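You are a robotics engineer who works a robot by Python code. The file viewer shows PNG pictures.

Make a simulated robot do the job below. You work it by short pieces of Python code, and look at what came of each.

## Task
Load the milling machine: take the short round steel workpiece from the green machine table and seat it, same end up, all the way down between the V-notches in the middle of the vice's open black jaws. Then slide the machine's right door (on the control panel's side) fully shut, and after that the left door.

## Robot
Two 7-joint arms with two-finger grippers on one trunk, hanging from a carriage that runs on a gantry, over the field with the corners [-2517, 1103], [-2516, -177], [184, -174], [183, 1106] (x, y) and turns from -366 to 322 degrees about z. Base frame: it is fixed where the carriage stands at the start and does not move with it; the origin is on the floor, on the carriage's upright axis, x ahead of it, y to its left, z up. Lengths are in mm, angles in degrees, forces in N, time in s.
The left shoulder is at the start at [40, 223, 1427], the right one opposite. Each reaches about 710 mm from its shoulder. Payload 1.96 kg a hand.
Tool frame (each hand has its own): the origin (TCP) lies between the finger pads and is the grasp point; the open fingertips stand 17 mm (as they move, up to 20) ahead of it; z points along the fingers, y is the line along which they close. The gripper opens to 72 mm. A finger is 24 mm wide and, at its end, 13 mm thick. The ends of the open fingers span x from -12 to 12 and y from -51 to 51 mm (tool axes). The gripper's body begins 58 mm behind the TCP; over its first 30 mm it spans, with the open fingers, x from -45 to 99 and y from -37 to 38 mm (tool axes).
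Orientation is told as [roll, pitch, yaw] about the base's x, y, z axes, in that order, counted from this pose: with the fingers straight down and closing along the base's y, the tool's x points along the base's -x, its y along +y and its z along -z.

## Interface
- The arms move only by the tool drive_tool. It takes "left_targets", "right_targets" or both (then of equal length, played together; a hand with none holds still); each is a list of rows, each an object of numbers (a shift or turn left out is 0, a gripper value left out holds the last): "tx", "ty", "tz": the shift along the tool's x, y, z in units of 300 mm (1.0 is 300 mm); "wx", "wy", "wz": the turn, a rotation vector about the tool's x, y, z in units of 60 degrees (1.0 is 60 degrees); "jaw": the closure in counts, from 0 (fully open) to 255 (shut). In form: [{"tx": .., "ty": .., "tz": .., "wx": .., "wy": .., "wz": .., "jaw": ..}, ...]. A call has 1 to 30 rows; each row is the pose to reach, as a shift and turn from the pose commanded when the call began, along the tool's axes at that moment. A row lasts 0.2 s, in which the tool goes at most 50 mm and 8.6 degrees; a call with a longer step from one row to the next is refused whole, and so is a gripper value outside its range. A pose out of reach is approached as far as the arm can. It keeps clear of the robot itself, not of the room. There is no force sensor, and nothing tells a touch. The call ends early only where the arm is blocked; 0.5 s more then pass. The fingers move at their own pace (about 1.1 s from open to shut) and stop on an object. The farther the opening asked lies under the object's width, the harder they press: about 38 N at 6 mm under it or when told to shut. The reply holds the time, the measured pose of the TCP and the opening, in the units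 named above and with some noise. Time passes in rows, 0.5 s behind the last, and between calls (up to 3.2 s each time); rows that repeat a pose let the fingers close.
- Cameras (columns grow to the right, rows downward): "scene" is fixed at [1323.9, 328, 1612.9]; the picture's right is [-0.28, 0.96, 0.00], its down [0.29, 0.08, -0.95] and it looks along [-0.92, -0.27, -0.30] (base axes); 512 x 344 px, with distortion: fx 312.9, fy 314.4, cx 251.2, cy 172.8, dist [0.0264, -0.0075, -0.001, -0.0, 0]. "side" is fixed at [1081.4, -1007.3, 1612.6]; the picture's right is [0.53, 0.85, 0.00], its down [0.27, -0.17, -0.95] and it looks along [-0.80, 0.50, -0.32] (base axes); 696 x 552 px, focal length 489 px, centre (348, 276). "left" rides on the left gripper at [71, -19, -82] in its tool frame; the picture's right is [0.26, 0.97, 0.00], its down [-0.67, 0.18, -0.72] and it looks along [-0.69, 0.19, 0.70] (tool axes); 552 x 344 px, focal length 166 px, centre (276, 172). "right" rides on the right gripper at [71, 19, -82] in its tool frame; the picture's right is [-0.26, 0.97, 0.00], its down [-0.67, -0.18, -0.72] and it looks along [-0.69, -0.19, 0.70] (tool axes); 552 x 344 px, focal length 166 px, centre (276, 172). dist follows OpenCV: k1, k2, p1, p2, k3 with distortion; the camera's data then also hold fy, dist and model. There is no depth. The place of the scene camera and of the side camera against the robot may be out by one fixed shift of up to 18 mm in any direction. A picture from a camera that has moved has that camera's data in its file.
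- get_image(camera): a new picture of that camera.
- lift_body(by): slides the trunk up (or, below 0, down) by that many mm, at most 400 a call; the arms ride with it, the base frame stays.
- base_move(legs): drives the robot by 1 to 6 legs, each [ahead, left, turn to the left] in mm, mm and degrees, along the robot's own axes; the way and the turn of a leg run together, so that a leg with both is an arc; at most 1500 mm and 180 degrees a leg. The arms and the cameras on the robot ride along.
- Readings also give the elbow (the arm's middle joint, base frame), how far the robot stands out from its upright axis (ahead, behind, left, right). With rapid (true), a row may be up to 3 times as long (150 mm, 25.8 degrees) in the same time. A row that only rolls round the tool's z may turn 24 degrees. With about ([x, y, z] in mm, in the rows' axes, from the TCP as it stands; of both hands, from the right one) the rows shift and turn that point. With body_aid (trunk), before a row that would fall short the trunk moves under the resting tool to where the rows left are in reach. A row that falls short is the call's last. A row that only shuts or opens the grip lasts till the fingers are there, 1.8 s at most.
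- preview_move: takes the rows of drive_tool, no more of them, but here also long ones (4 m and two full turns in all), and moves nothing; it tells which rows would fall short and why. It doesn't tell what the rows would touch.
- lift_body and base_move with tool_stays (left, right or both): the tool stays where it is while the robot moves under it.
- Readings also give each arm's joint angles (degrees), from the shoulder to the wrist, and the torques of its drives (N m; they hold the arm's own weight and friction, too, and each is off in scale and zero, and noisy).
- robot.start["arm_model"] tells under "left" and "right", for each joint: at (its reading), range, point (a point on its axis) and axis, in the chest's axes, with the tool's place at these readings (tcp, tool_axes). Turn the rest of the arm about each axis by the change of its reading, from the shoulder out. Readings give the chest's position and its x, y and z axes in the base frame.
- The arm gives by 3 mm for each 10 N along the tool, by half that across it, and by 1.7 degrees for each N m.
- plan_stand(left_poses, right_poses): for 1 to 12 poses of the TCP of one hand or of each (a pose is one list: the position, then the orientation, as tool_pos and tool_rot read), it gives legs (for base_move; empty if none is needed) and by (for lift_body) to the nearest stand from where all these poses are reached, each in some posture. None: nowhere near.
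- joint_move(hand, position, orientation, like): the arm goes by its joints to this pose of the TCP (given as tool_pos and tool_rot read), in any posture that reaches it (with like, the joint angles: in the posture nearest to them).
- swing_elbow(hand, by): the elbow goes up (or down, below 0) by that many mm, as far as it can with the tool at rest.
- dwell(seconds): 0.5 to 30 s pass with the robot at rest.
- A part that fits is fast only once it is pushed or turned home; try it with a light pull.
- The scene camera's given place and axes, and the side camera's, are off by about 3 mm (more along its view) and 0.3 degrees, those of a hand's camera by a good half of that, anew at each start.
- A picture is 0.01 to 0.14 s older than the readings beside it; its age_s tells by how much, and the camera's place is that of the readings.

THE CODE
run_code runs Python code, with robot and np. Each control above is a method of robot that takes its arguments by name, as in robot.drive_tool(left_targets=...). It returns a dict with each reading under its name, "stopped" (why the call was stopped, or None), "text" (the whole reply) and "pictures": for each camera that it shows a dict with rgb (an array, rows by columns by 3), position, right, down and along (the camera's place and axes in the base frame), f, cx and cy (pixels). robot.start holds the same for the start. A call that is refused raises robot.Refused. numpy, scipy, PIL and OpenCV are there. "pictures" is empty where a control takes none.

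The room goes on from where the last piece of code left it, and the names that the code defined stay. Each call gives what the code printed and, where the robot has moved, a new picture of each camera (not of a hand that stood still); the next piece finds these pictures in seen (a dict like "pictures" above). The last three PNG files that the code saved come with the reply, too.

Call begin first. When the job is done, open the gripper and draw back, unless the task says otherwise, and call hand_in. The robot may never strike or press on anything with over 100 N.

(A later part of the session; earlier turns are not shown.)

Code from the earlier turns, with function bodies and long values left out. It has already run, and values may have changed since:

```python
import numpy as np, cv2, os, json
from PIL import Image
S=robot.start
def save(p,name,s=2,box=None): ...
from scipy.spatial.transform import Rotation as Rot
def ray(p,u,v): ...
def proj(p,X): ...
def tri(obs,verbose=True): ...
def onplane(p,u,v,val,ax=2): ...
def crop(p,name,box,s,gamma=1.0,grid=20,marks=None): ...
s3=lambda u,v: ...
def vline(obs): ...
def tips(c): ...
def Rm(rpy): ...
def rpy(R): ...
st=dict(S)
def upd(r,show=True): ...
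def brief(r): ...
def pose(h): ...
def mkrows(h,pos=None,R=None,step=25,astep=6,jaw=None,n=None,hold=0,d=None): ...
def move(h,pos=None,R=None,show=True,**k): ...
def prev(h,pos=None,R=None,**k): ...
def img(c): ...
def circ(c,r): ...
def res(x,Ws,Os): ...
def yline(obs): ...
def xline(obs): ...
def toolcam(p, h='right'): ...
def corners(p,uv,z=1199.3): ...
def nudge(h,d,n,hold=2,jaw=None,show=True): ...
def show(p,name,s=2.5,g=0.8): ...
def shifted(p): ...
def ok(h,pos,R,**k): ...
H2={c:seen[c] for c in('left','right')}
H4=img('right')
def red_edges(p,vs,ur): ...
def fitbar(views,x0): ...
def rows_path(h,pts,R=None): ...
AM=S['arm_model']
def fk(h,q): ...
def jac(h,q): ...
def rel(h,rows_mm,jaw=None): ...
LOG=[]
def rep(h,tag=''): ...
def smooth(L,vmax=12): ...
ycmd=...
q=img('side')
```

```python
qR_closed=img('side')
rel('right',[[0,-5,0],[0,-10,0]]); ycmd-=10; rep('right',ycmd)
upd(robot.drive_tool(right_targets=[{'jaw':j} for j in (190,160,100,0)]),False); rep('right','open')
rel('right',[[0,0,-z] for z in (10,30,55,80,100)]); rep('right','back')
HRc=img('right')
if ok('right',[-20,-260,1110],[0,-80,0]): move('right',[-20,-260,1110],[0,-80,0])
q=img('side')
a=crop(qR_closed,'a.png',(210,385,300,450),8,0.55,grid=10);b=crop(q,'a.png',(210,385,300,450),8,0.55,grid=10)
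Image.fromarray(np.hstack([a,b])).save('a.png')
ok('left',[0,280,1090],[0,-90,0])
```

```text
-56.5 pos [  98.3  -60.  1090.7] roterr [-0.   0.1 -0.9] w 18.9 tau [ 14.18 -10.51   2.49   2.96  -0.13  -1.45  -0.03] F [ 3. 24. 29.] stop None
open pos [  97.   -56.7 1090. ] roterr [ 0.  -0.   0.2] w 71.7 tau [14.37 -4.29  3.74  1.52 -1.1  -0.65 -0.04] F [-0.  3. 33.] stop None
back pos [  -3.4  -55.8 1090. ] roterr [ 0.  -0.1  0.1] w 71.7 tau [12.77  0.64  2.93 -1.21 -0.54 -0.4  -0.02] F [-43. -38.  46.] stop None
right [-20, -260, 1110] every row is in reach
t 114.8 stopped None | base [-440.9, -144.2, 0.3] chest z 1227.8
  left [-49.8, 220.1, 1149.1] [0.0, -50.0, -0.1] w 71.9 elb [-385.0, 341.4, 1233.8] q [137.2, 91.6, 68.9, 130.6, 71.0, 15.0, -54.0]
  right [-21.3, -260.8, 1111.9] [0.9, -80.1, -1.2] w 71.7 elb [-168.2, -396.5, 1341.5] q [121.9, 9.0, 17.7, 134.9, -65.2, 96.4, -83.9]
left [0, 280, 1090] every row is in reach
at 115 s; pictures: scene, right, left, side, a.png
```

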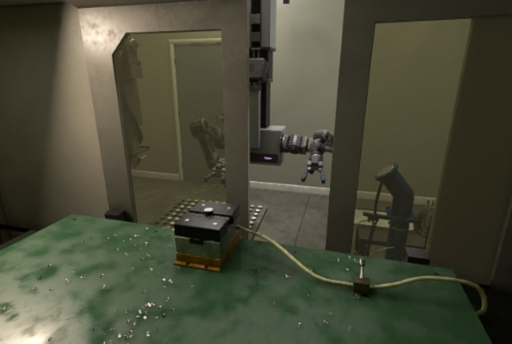

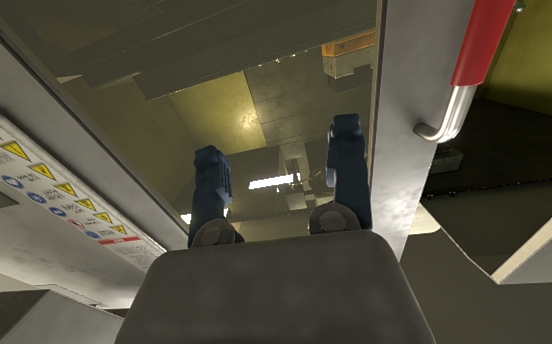

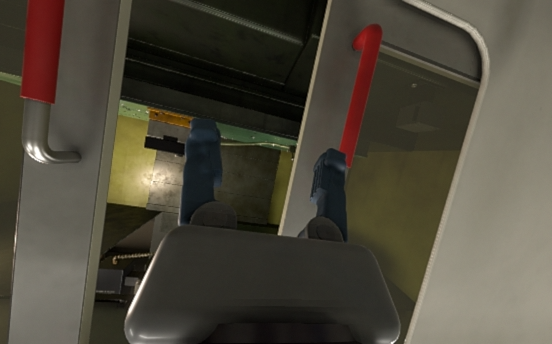

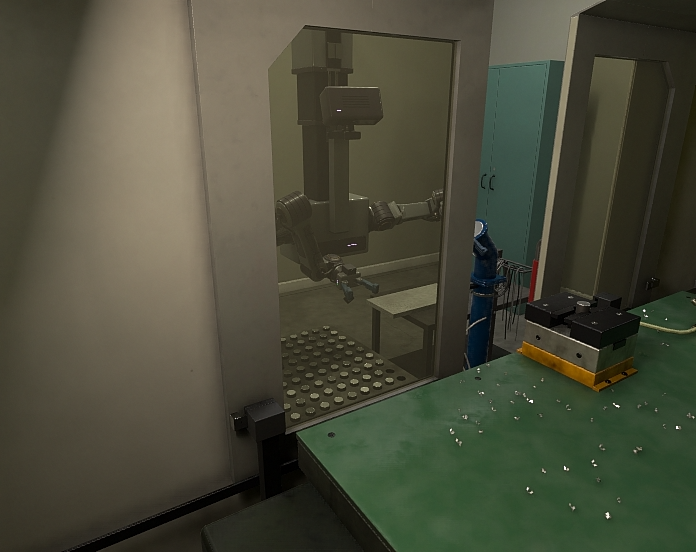

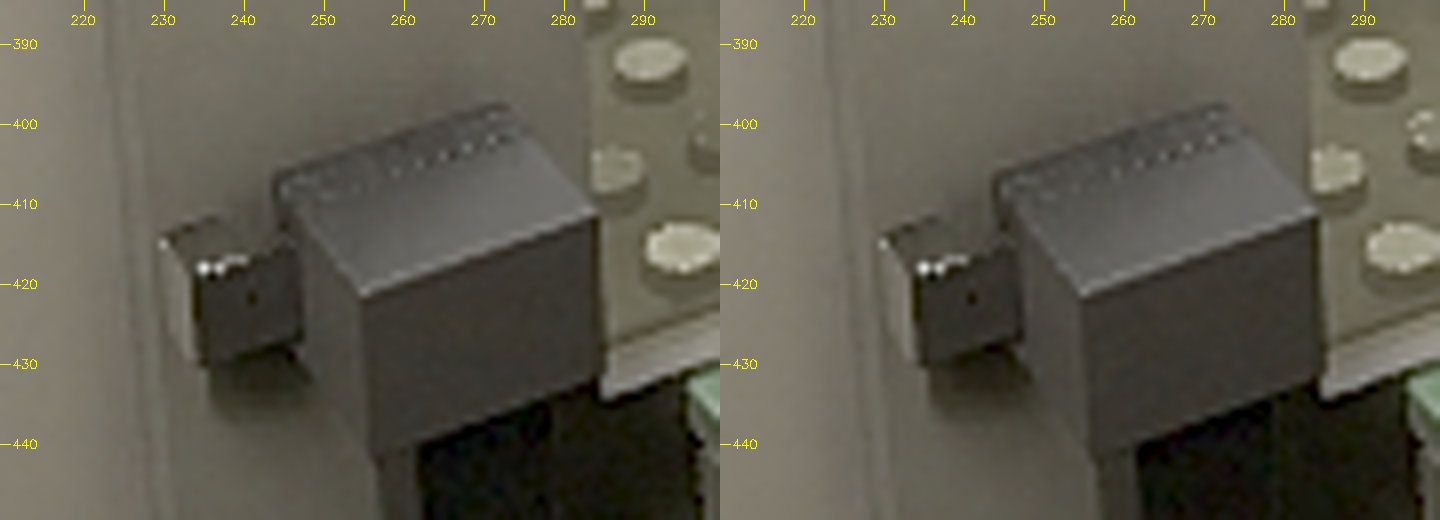

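```python
move('left',[0,270,1090],[0,-90,0])
K1=img('left')
if ok('left',[20,356,1090],[0,-90,0]): move('left',[20,356,1090],[0,-90,0],hold=1)
K2=img('left')
barL=fitbar([(K1,range(10,130,8),(320,500)),(K2,range(10,135,8),(250,350)),(H2['left'],range(60,145,8),(335,385))],[99,356,11.8])
crop(K1,'a.png',(200,0,500,260),4,0.8,grid=10)
crop(K2,'b.png',(150,0,400,260),4,0.8,grid=10,marks=proj(K2,[[barL[0],barL[1],z] for z in range(1000,1220,20)]))
print(robot.preview_move(left_targets=rows_path('left',[[60,356,1090],[98,356,1090]]+[[98,y,1090] for y in range(330,-20,-30)]))['text'])
```

```text
t 116.8 stopped None | base [-440.9, -144.2, 0.3] chest z 1227.9
  left [0.2, 270.1, 1091.4] [-42.5, -89.8, 42.8] w 71.9 elb [-425.2, 332.1, 1163.8] q [140.2, 105.2, 13.0, 116.0, -26.1, 13.7, -113.0]
  right [-21.4, -260.7, 1111.8] [0.7, -80.1, -1.0] w 71.7 elb [-168.2, -396.5, 1341.5] q [121.8, 9.0, 17.8, 134.8, -65.2, 96.6, -84.0]
left [20, 356, 1090] every row is in reach
t 118.1 stopped None | base [-440.9, -144.2, 0.3] chest z 1226.8
  left [20.9, 356.8, 1090.9] [77.7, -89.8, -77.8] w 71.9 elb [-407.7, 337.3, 1179.9] q [144.2, 100.0, 11.7, 95.1, -23.4, -1.8, -100.5]
  right [-21.3, -260.6, 1112.0] [0.8, -80.1, -1.1] w 71.7 elb [-168.6, -393.8, 1342.3] q [122.0, 8.5, 17.4, 134.8, -66.5, 96.6, -84.7]
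bar [106.3 366.5  12.4] rms 1.26 84
every row is in reach
at 118 s; pictures: scene, left, side, a.png, b.png
```

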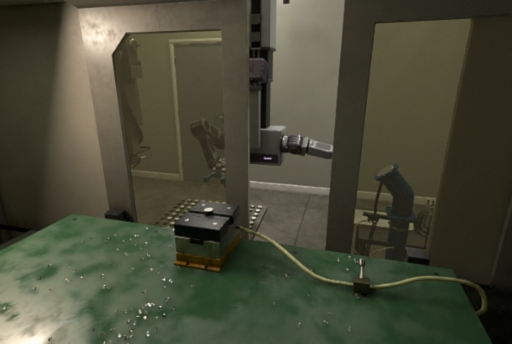

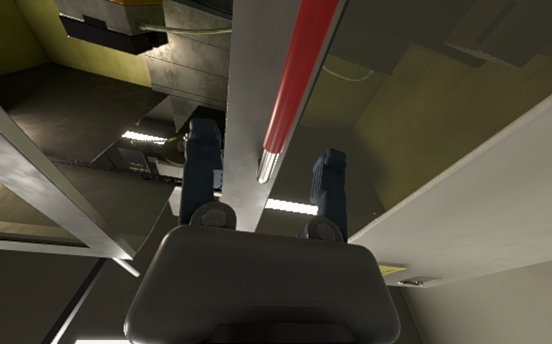

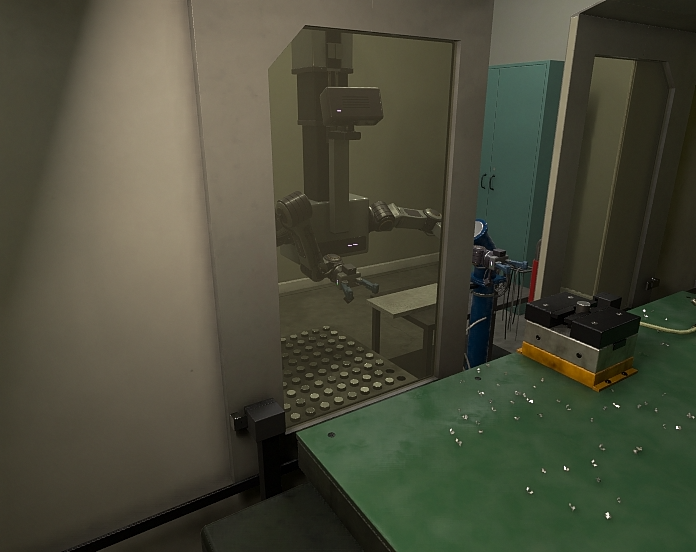

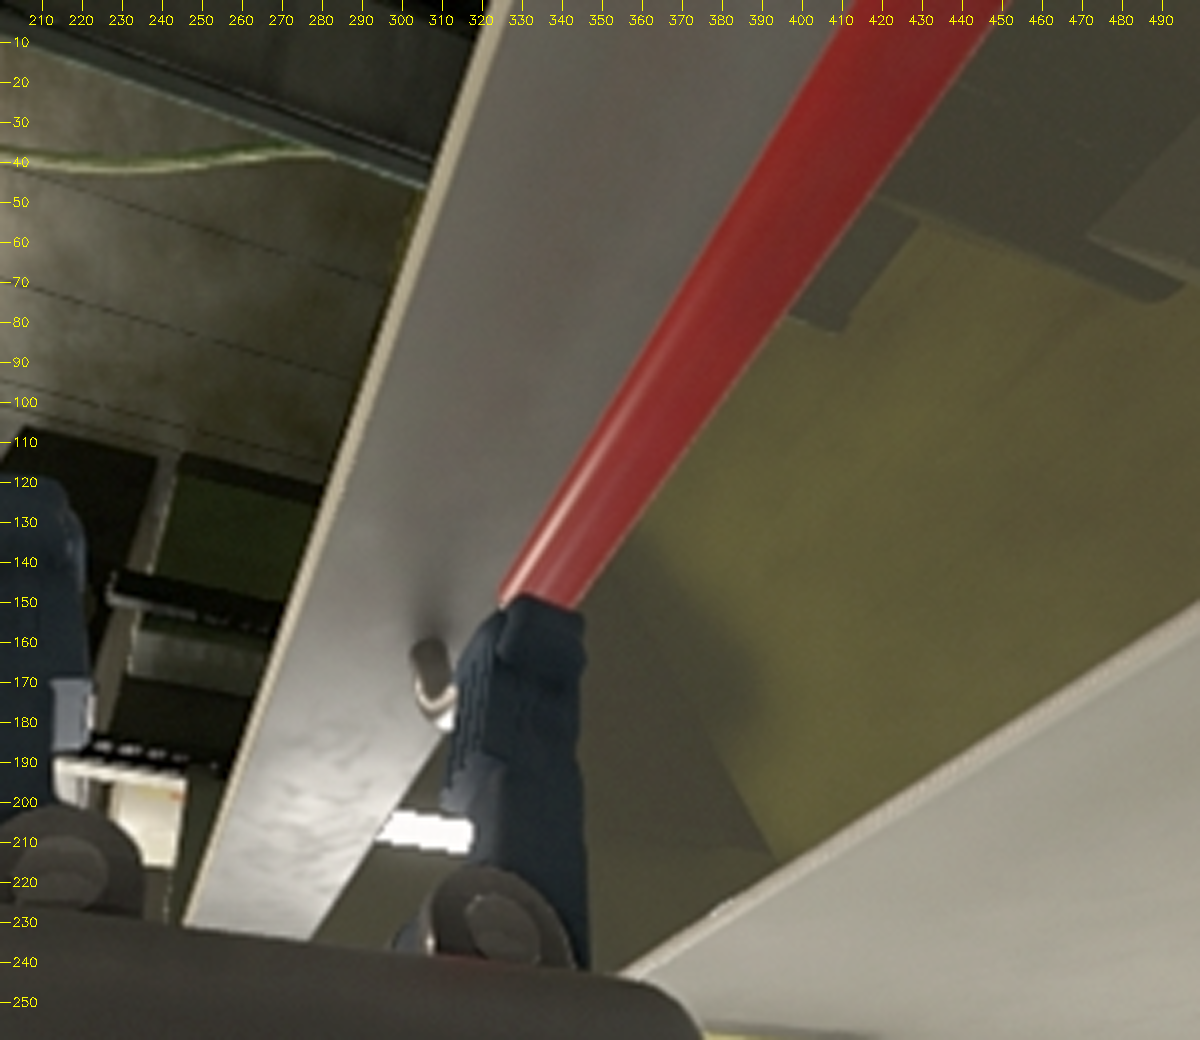

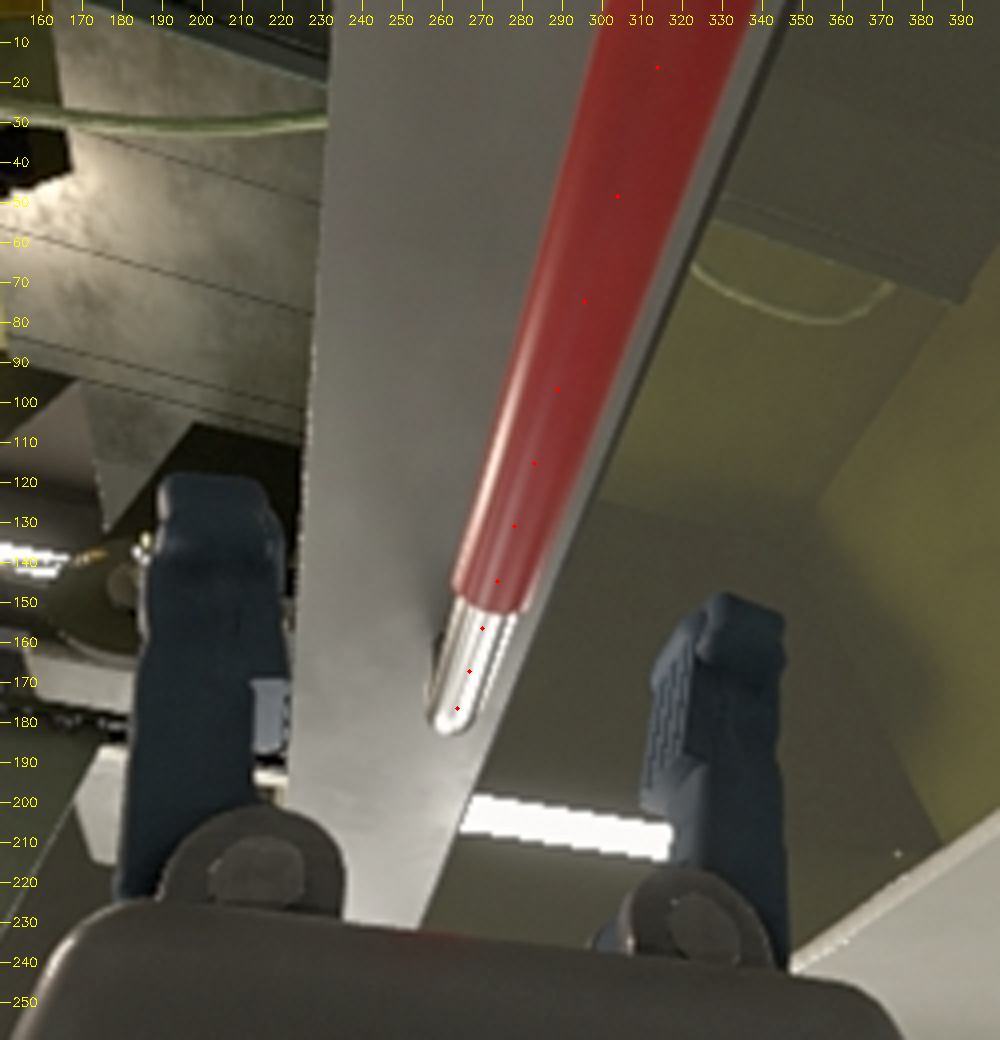

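```python
vline([(K2,309.7,30),(K2,277.2,130),(K1,412.7,30),(K1,346,130)])
print('edge',end=' ');vline([(K2,231,30),(K2,224.5,140),(K1,315,30),(K1,275.5,150)])
for r_ in (11.3,11.8):
  for p,a,b,v in((K2,293.5,326,30),(K2,266.5,288,130),(K1,395.5,430,30),(H4,229.5,262,30)):
    o,d1=ray(p,a,v);o,d2=ray(p,b,v);a1=np.arctan2(d1[1],d1[0]);a2=np.arctan2(d2[1],d2[0]);D=r_/np.sin(abs(a1-a2)/2);am=(a1+a2)/2
    print(r_,(o[:2]+D*np.array([np.cos(am),np.sin(am)])).round(1))
```

```text
[101.8 365.1] [-0.7  0.7 -0.5  0.5]
edge [157.8 298.2] [-0.5  0.4  0.8 -0.8]
11.3 [ 97.8 365. ]
11.3 [100. 364.]
11.3 [ 93.1 359.7]
11.3 [  98.3 -654.9]
11.8 [104.8 366.2]
11.8 [107.1 365.2]
11.8 [100.8 364.6]
11.8 [ 105.4 -656. ]
at 118 s; pictures: none, as the robot has not moved
```

```python
move('left',[60,365,1090],[0,-90,0],step=15,show=False)
move('left',[101,365,1090],[0,-90,0],step=10,hold=1,show=False); rep('left','before'); yl=st['left_tool_pos'][1]
upd(robot.drive_tool(left_targets=[{'jaw':j} for j in (60,110,150,175,200,230,255)]),False); rep('left','grip')
if st['left_width']>15:
    for k in range(3):
        rel('left',[[0,-5,0],[0,-10,0]]); yl-=10; rep('left',yl)
        if abs(st['left_tool_pos'][1]-yl)>11: break
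```

```text
before pos [ 100.4  362.9 1089.3] roterr [-0.1  0.   0.1] w 71.9 tau [ 8.85 -3.28  4.83 -2.58 -1.29  0.4  -0.01] F [ 1. -5. 27.] stop None
grip pos [ 101.6  367.3 1090.5] roterr [0.2 0.1 0.2] w 17.7 tau [10.7  -5.84  5.7  -0.98 -2.31 -0.55 -0.14] F [ -7. -15.  37.] stop None
352.9 pos [ 101.9  359.9 1089.9] roterr [0.2 0.2 0.4] w 17.7 tau [ 9.86 -7.3   6.26 -0.28 -2.72 -1.12 -0.07] F [ -0. -13.  30.] stop None
342.9 pos [ 101.6  349.9 1091.9] roterr [0.3 0.3 0.7] w 17.7 tau [ 8.87 -7.68  5.21  0.51 -1.91 -1.27 -0.12] F [ -1. -14.  29.] stop None
332.9 pos [ 101.4  340.1 1091.4] roterr [0.3 0.2 0.7] w 17.7 tau [ 8.43 -7.82  5.24  0.53 -1.8  -1.26 -0.1 ] F [  3. -13.  26.] stop None
at 126 s; pictures: scene, left, side
```

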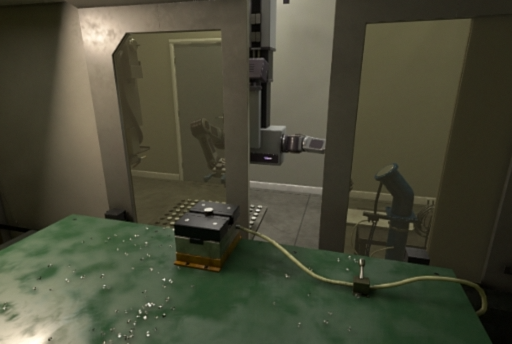

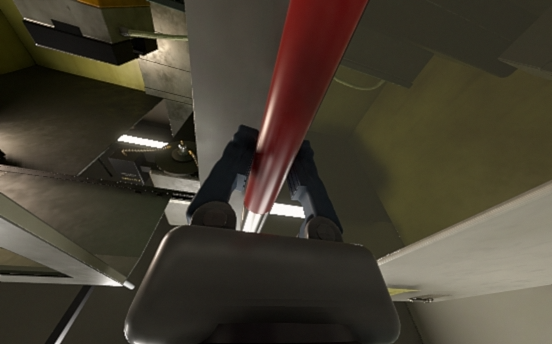

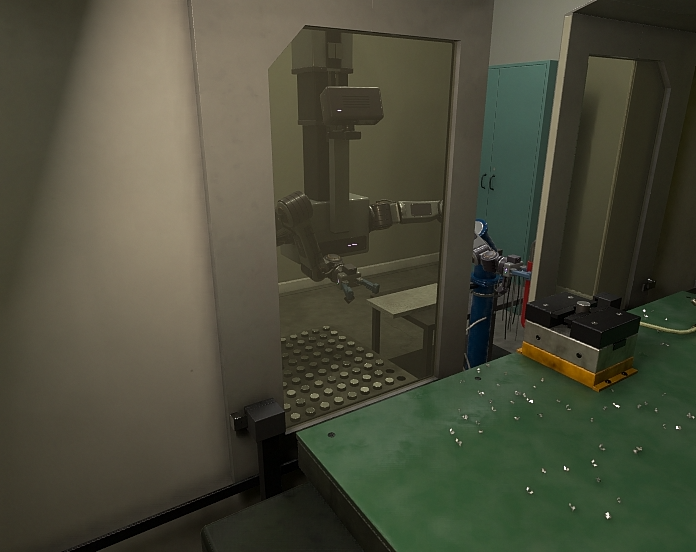

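```python
good=True
for k in range(2):
    rel('left',[[0,-y,0] for y in smooth(120)]); yl-=120; rep('left',round(yl,1))
    if st['stopped'] or abs(st['left_tool_pos'][1]-yl)>12 or st['left_width']<15: good=False;break
if good:
  for k in range(22):
    rel('left',[[0,-2.5,0],[0,-5,0]]); yl-=5; rep('left',round(yl,1))
    if st['stopped'] or abs(st['left_tool_pos'][1]-yl)>12.5 or st['left_width']<15: break
qL_closed=img('side'); sL=img('scene')
crop(qL_closed,'a.png',(400,0,696,400),3,0.55); crop(sL,'b.png',(170,0,450,300),4,0.5)
```

```text
212.9 pos [ 102.3  222.1 1090.1] roterr [ 0.3 -0.1  1.2] w 17.7 tau [ 8.79 -8.87  6.48  2.16 -1.69 -2.58 -0.15] F [  7. -13.  23.] stop None
92.9 pos [ 101.3  100.9 1091. ] roterr [ 0.1 -0.   1.1] w 17.7 tau [ 1.014e+01 -7.220e+00  6.760e+00  2.200e+00 -8.100e-01 -2.540e+00
 -1.000e-02] F [  6. -12.  29.] stop None
87.9 pos [ 102.5   96.2 1091.9] roterr [ 0.3 -0.1  1. ] w 17.7 tau [ 9.97 -7.11  6.69  1.49 -0.88 -2.34 -0.04] F [  7. -12.  27.] stop None
82.9 pos [ 102.5   89.8 1090.8] roterr [ 0.2 -0.1  1. ] w 17.7 tau [ 9.84 -6.58  6.38  2.03 -1.07 -2.26 -0.11] F [  1. -11.  27.] stop None
77.9 pos [ 101.9   84.7 1091.5] roterr [ 0.2 -0.   0.9] w 17.7 tau [10.27 -6.44  6.64  1.89 -0.82 -2.15 -0.05] F [  4. -11.  30.] stop None
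72.9 pos [ 100.9   81.1 1091. ] roterr [ 0.1 -0.   0.6] w 17.7 tau [ 9.98 -6.51  7.06  1.46 -0.68 -2.18  0.01] F [  9. -12.  29.] stop None
67.9 pos [ 101.9   74.9 1089.5] roterr [ 0.2 -0.   0.8] w 17.7 tau [10.13 -6.66  6.35  1.98 -0.95 -2.3  -0.13] F [  0. -11.  28.] stop None
62.9 pos [ 102.3   71.2 1089.8] roterr [ 0.2 -0.   0.7] w 17.7 tau [11.15 -6.2   7.28  1.4  -1.   -2.14 -0.03] F [  5. -11.  31.] stop None
57.9 pos [ 101.4   64.9 1090.3] roterr [0.1 0.  0.7] w 17.7 tau [ 9.86 -6.44  5.96  1.6  -1.05 -2.18 -0.14] F [ -2. -11.  24.] stop None
52.9 pos [ 103.1   61.1 1091. ] roterr [0.2 0.  0.6] w 17.7 tau [10.21 -6.93  6.09  1.96 -1.05 -2.27 -0.12] F [ -5. -12.  25.] stop None
47.9 pos [ 102.3   53.9 1090.5] roterr [0.2 0.  0.6] w 17.7 tau [10.26 -4.65  5.62  1.06 -1.06 -1.56 -0.08] F [-4. -7. 26.] stop None
42.9 pos [ 102.6   43.8 1091.8] roterr [ 0.2 -0.1  0.4] w 17.7 tau [10.24 -0.84  4.15 -0.77 -0.93 -0.39 -0.03] F [-1.  1. 27.] stop None
37.9 pos [ 102.6   43.7 1091.8] roterr [ 0.1 -0.1  0.3] w 17.7 tau [10.33 -5.78  6.32  1.39 -0.72 -1.7  -0.06] F [ -1. -11.  28.] stop None
32.9 pos [ 102.6   43.7 1091.8] roterr [ 0.1 -0.1  0.5] w 17.7 tau [  9.98 -10.32   7.62   2.66  -0.66  -3.02  -0.13] F [ -1. -21.  23.] stop None
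27.9 pos [ 102.7   43.7 1091.7] roterr [ 0.2 -0.2  0.6] w 17.7 tau [  8.62 -14.57   9.     4.41  -0.12  -4.59  -0.09] F [  4. -31.  20.] stop None
at 144 s; pictures: scene, right, left, side, a.png, b.png
```

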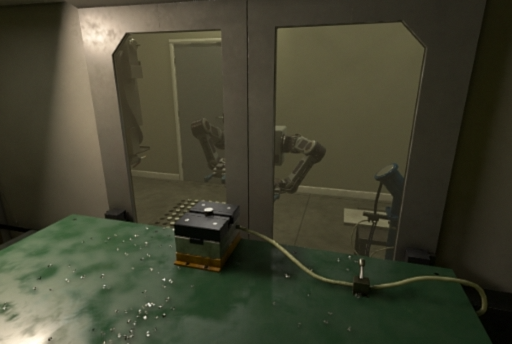

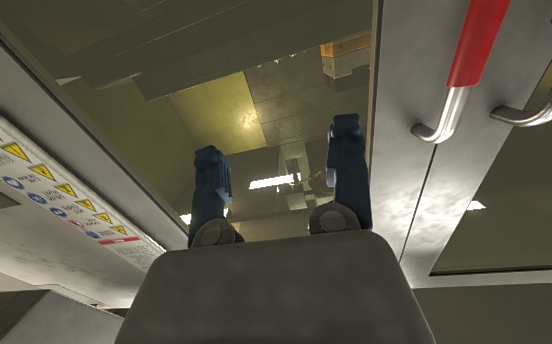

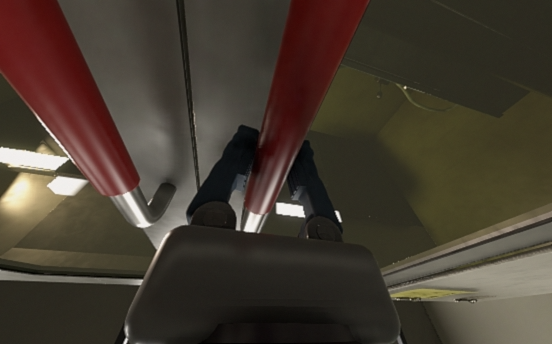

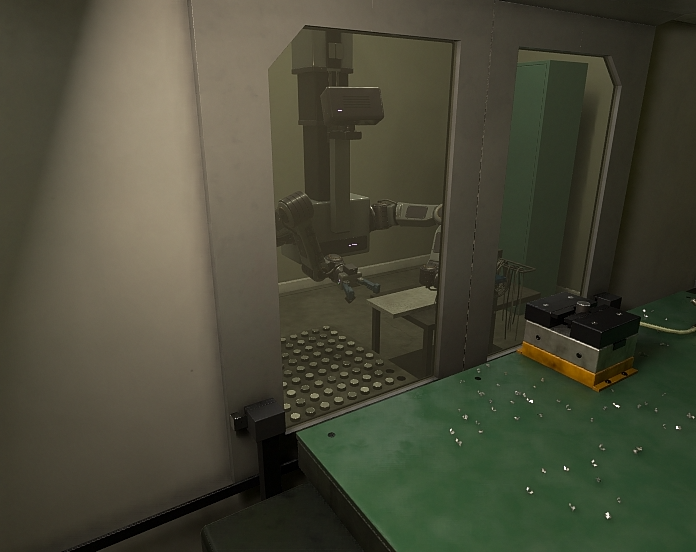

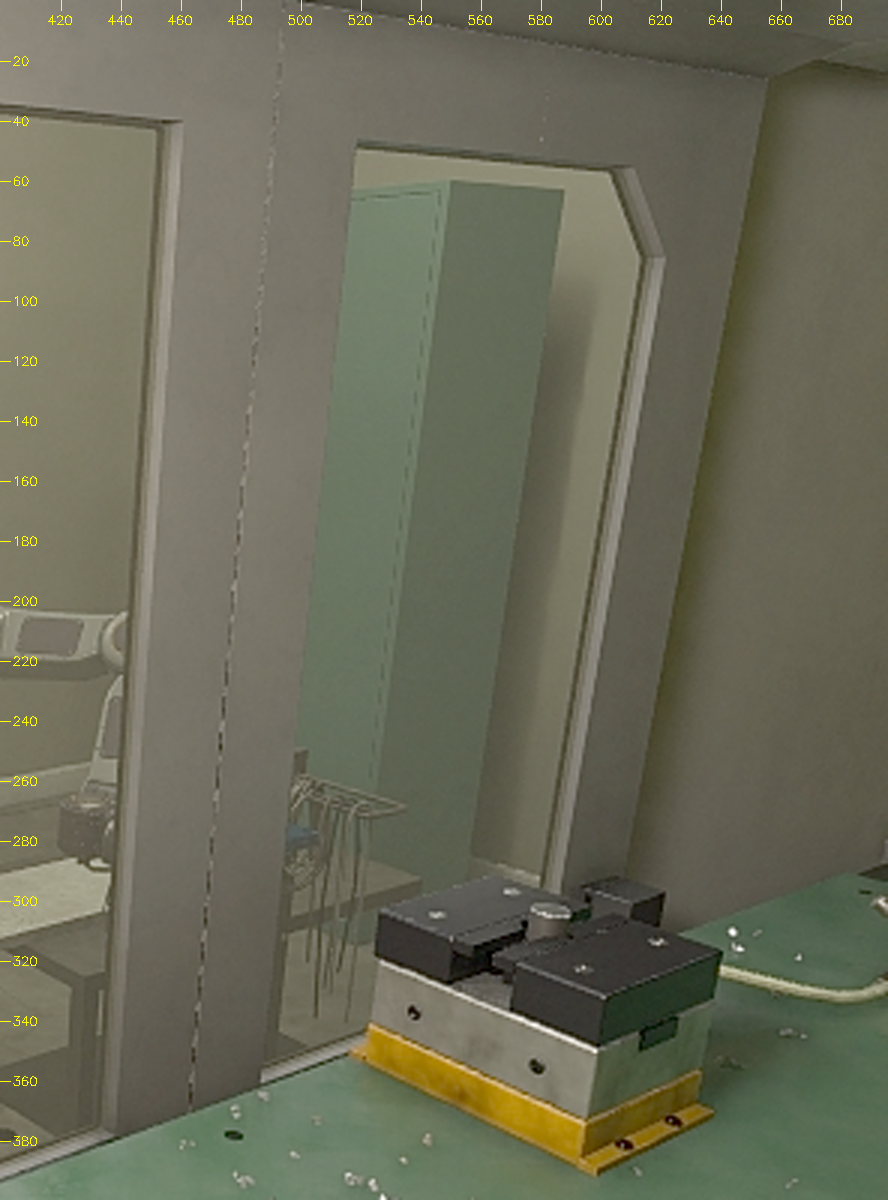

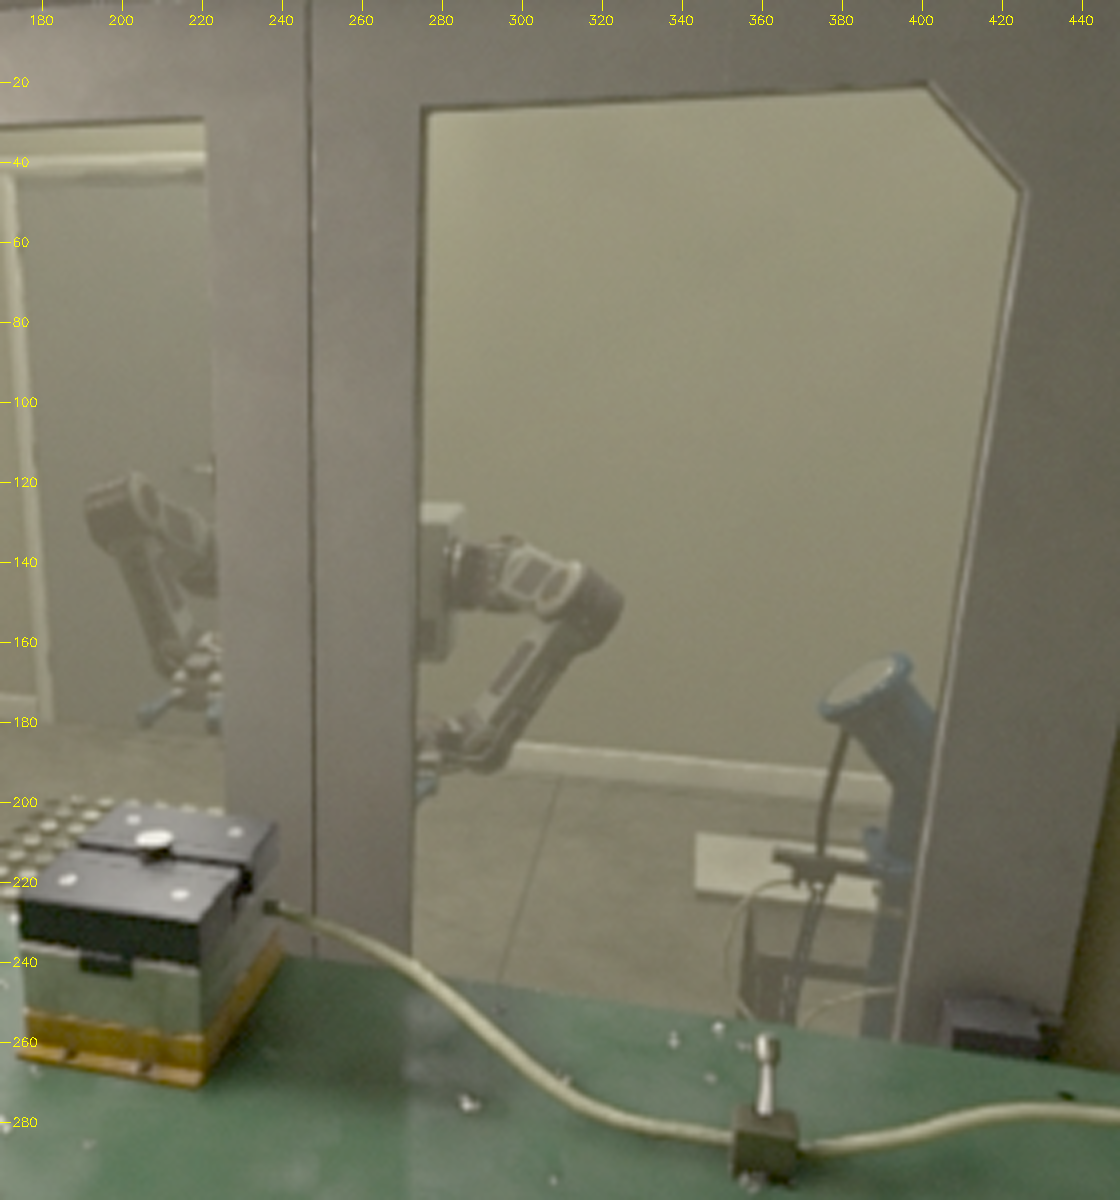

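```python
rel('left',[[0,6,0],[0,12,0]]); rep('left','eased')
upd(robot.drive_tool(left_targets=[{'jaw':j} for j in (190,160,100,0)]),False); rep('left','open')
rel('left',[[0,0,-z] for z in (10,30,55,80,100)]); rep('left','back')
KL=img('left')
upd(robot.base_move(legs=[[-150,0,0]]),False)
upd(robot.dwell(seconds=2))
qE=img('side'); sE=img('scene')
crop(KL,'a.png',(60,0,440,260),3.5,0.7)
row1=np.hstack([crop(x,'b.png',(440,230,530,330),6,0.55,grid=0) for x in(qL_closed,qE)])
row2=np.hstack([crop(x,'b.png',(545,280,635,345),6,0.55,grid=0) for x in(qL_closed,qE)])
row3=np.hstack([crop(x,'b.png',(210,385,300,450),6,0.55,grid=0) for x in(qR_closed,qE)])
Image.fromarray(np.vstack([row1,row2,row3])).save('b.png')
# shift of the left door's window edge between 'pressed shut' and now
def prof(x,v0,v1,u0,u1): return x['rgb'][v0:v1,u0:u1].astype(float).mean((0,2))
print(prof(qL_closed,60,62,513,522).round(0),prof(qE,60,62,513,522).round(0))
print(prof(sL,40,44,271,280).round(0),prof(sE,40,44,271,280).round(0))
```

```text
eased pos [ 102.7   43.7 1091.7] roterr [ 0.3 -0.1  0.6] w 17.7 tau [ 9.93 -5.06  6.    0.7  -0.86 -1.56 -0.07] F [ 0. -9. 25.] stop None
open pos [ 100.2   42.9 1089.9] roterr [ 0.1 -0.1 -0. ] w 71.8 tau [11.95  0.48  4.89 -0.98 -1.04 -0.12 -0.04] F [ 1.  4. 36.] stop None
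back pos [6.0000e-01 4.3200e+01 1.0889e+03] roterr [-0.3  0.2 -0.1] w 71.8 tau [ 7.19  1.57  5.12  2.13 -0.43 -0.97 -0.04] F [ 8. 11. 22.] stop None
t 151.6 stopped None | base [-590.4, -145.3, 0.5] chest z 1226.4
  left [-145.5, 40.9, 1090.4] [-128.9, -89.8, 128.9] w 71.8 elb [-402.4, 247.9, 1095.3] q [48.3, 46.4, 85.5, 127.2, -83.3, 44.6, -166.4]
  right [-166.5, -260.3, 1112.6] [0.8, -80.1, -1.0] w 71.7 elb [-313.8, -394.1, 1343.2] q [122.0, 8.6, 17.4, 134.9, -66.2, 96.7, -84.4]
[57. 57. 57. 56. 55. 81. 76. 77. 76.] [58. 58. 58. 56. 54. 80. 76. 76. 76.]
[57. 58. 59. 47. 33. 50. 85. 96. 95.] [58. 58. 57. 53. 58. 50. 71. 79. 80.]
at 152 s; pictures: scene, right, left, side, a.png, b.png
```

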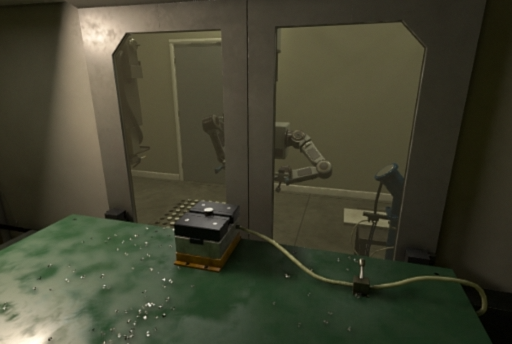

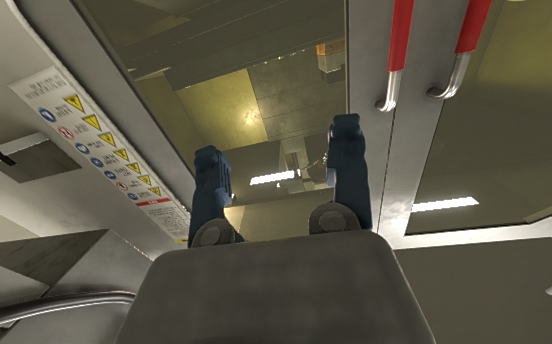

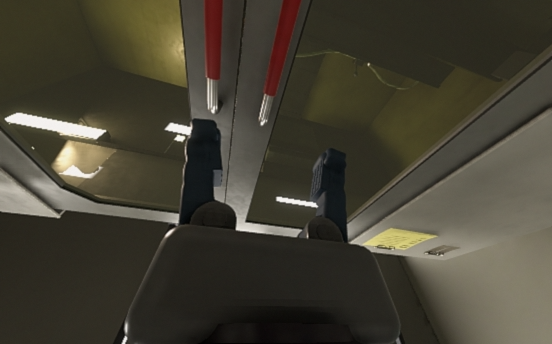

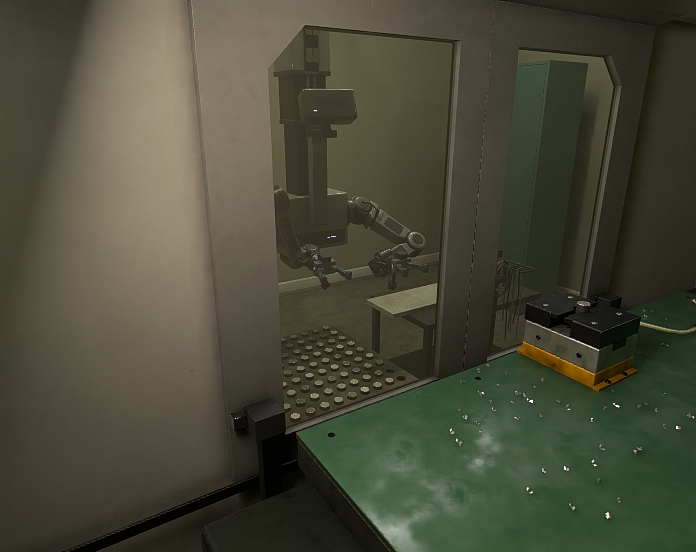

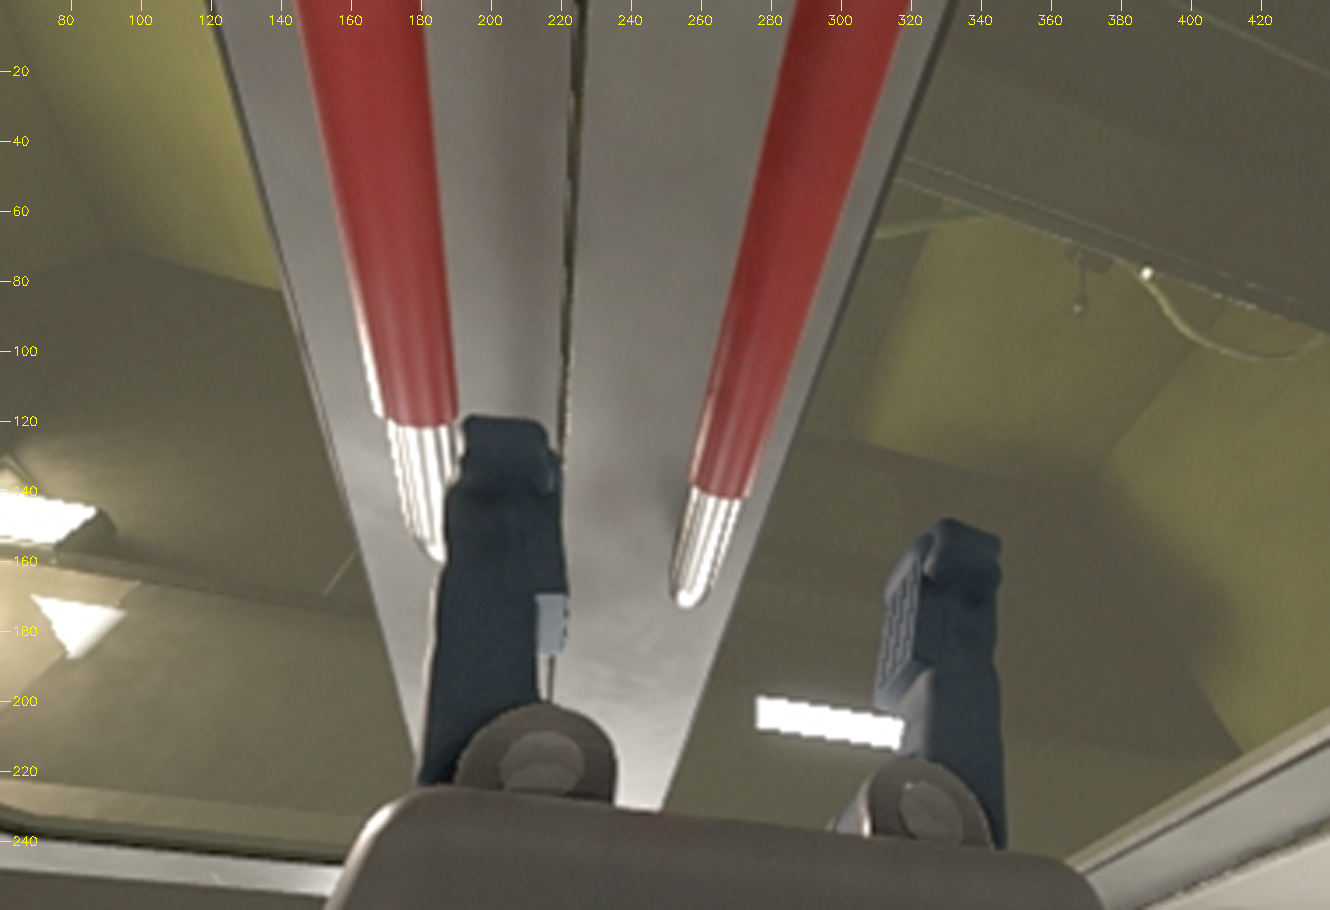

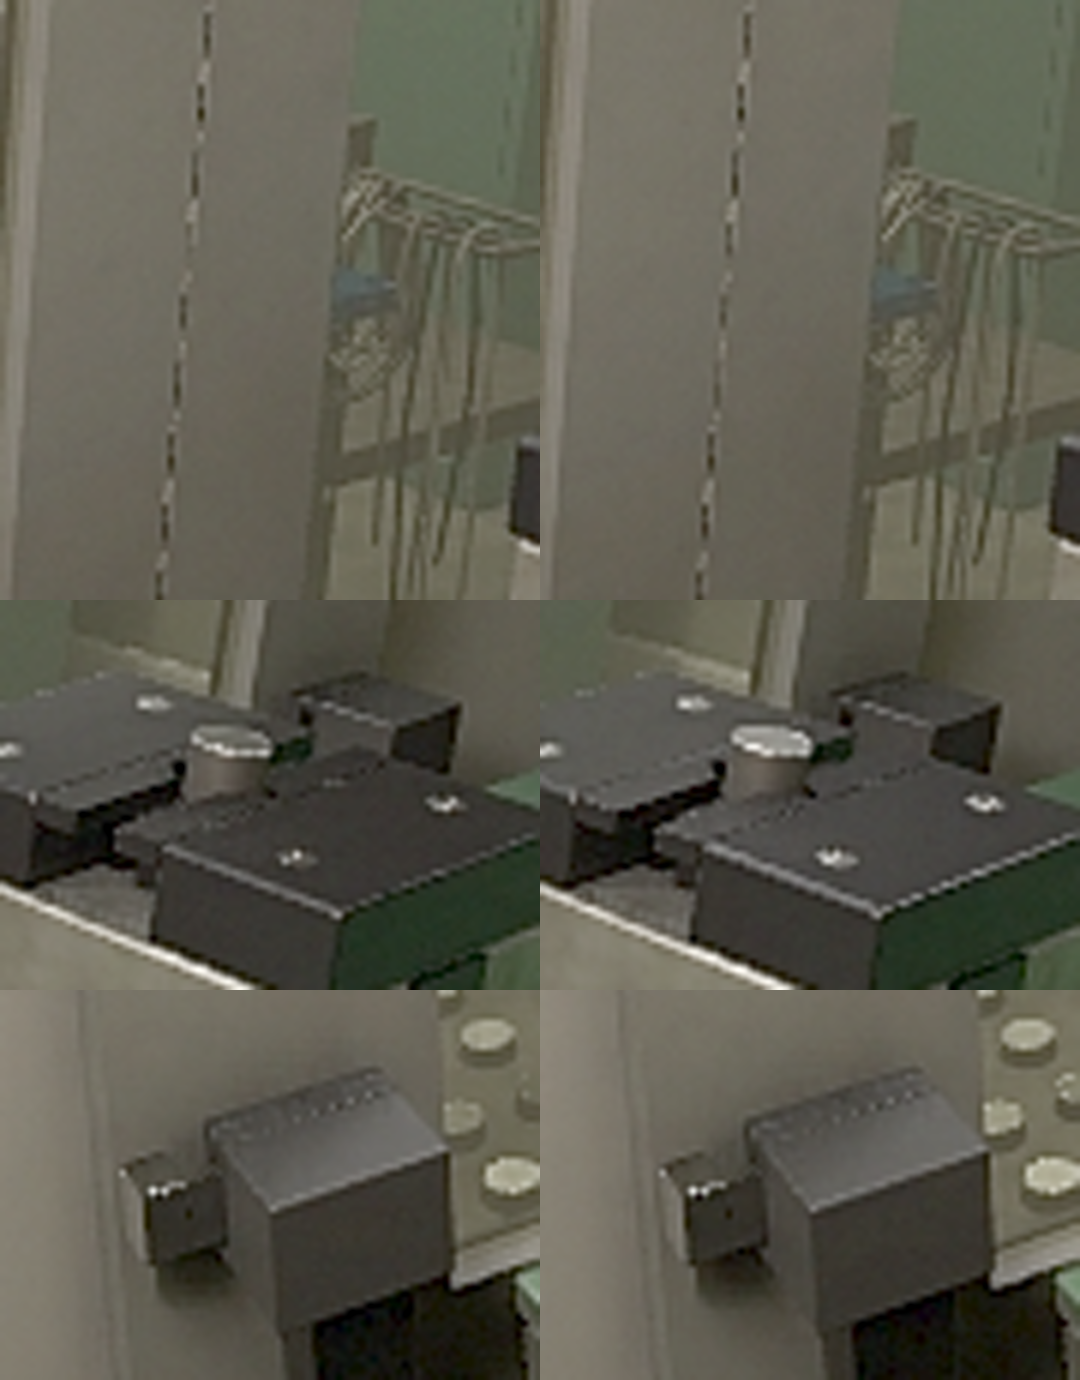

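Request:
hand_in()

```text
Handed in.
```

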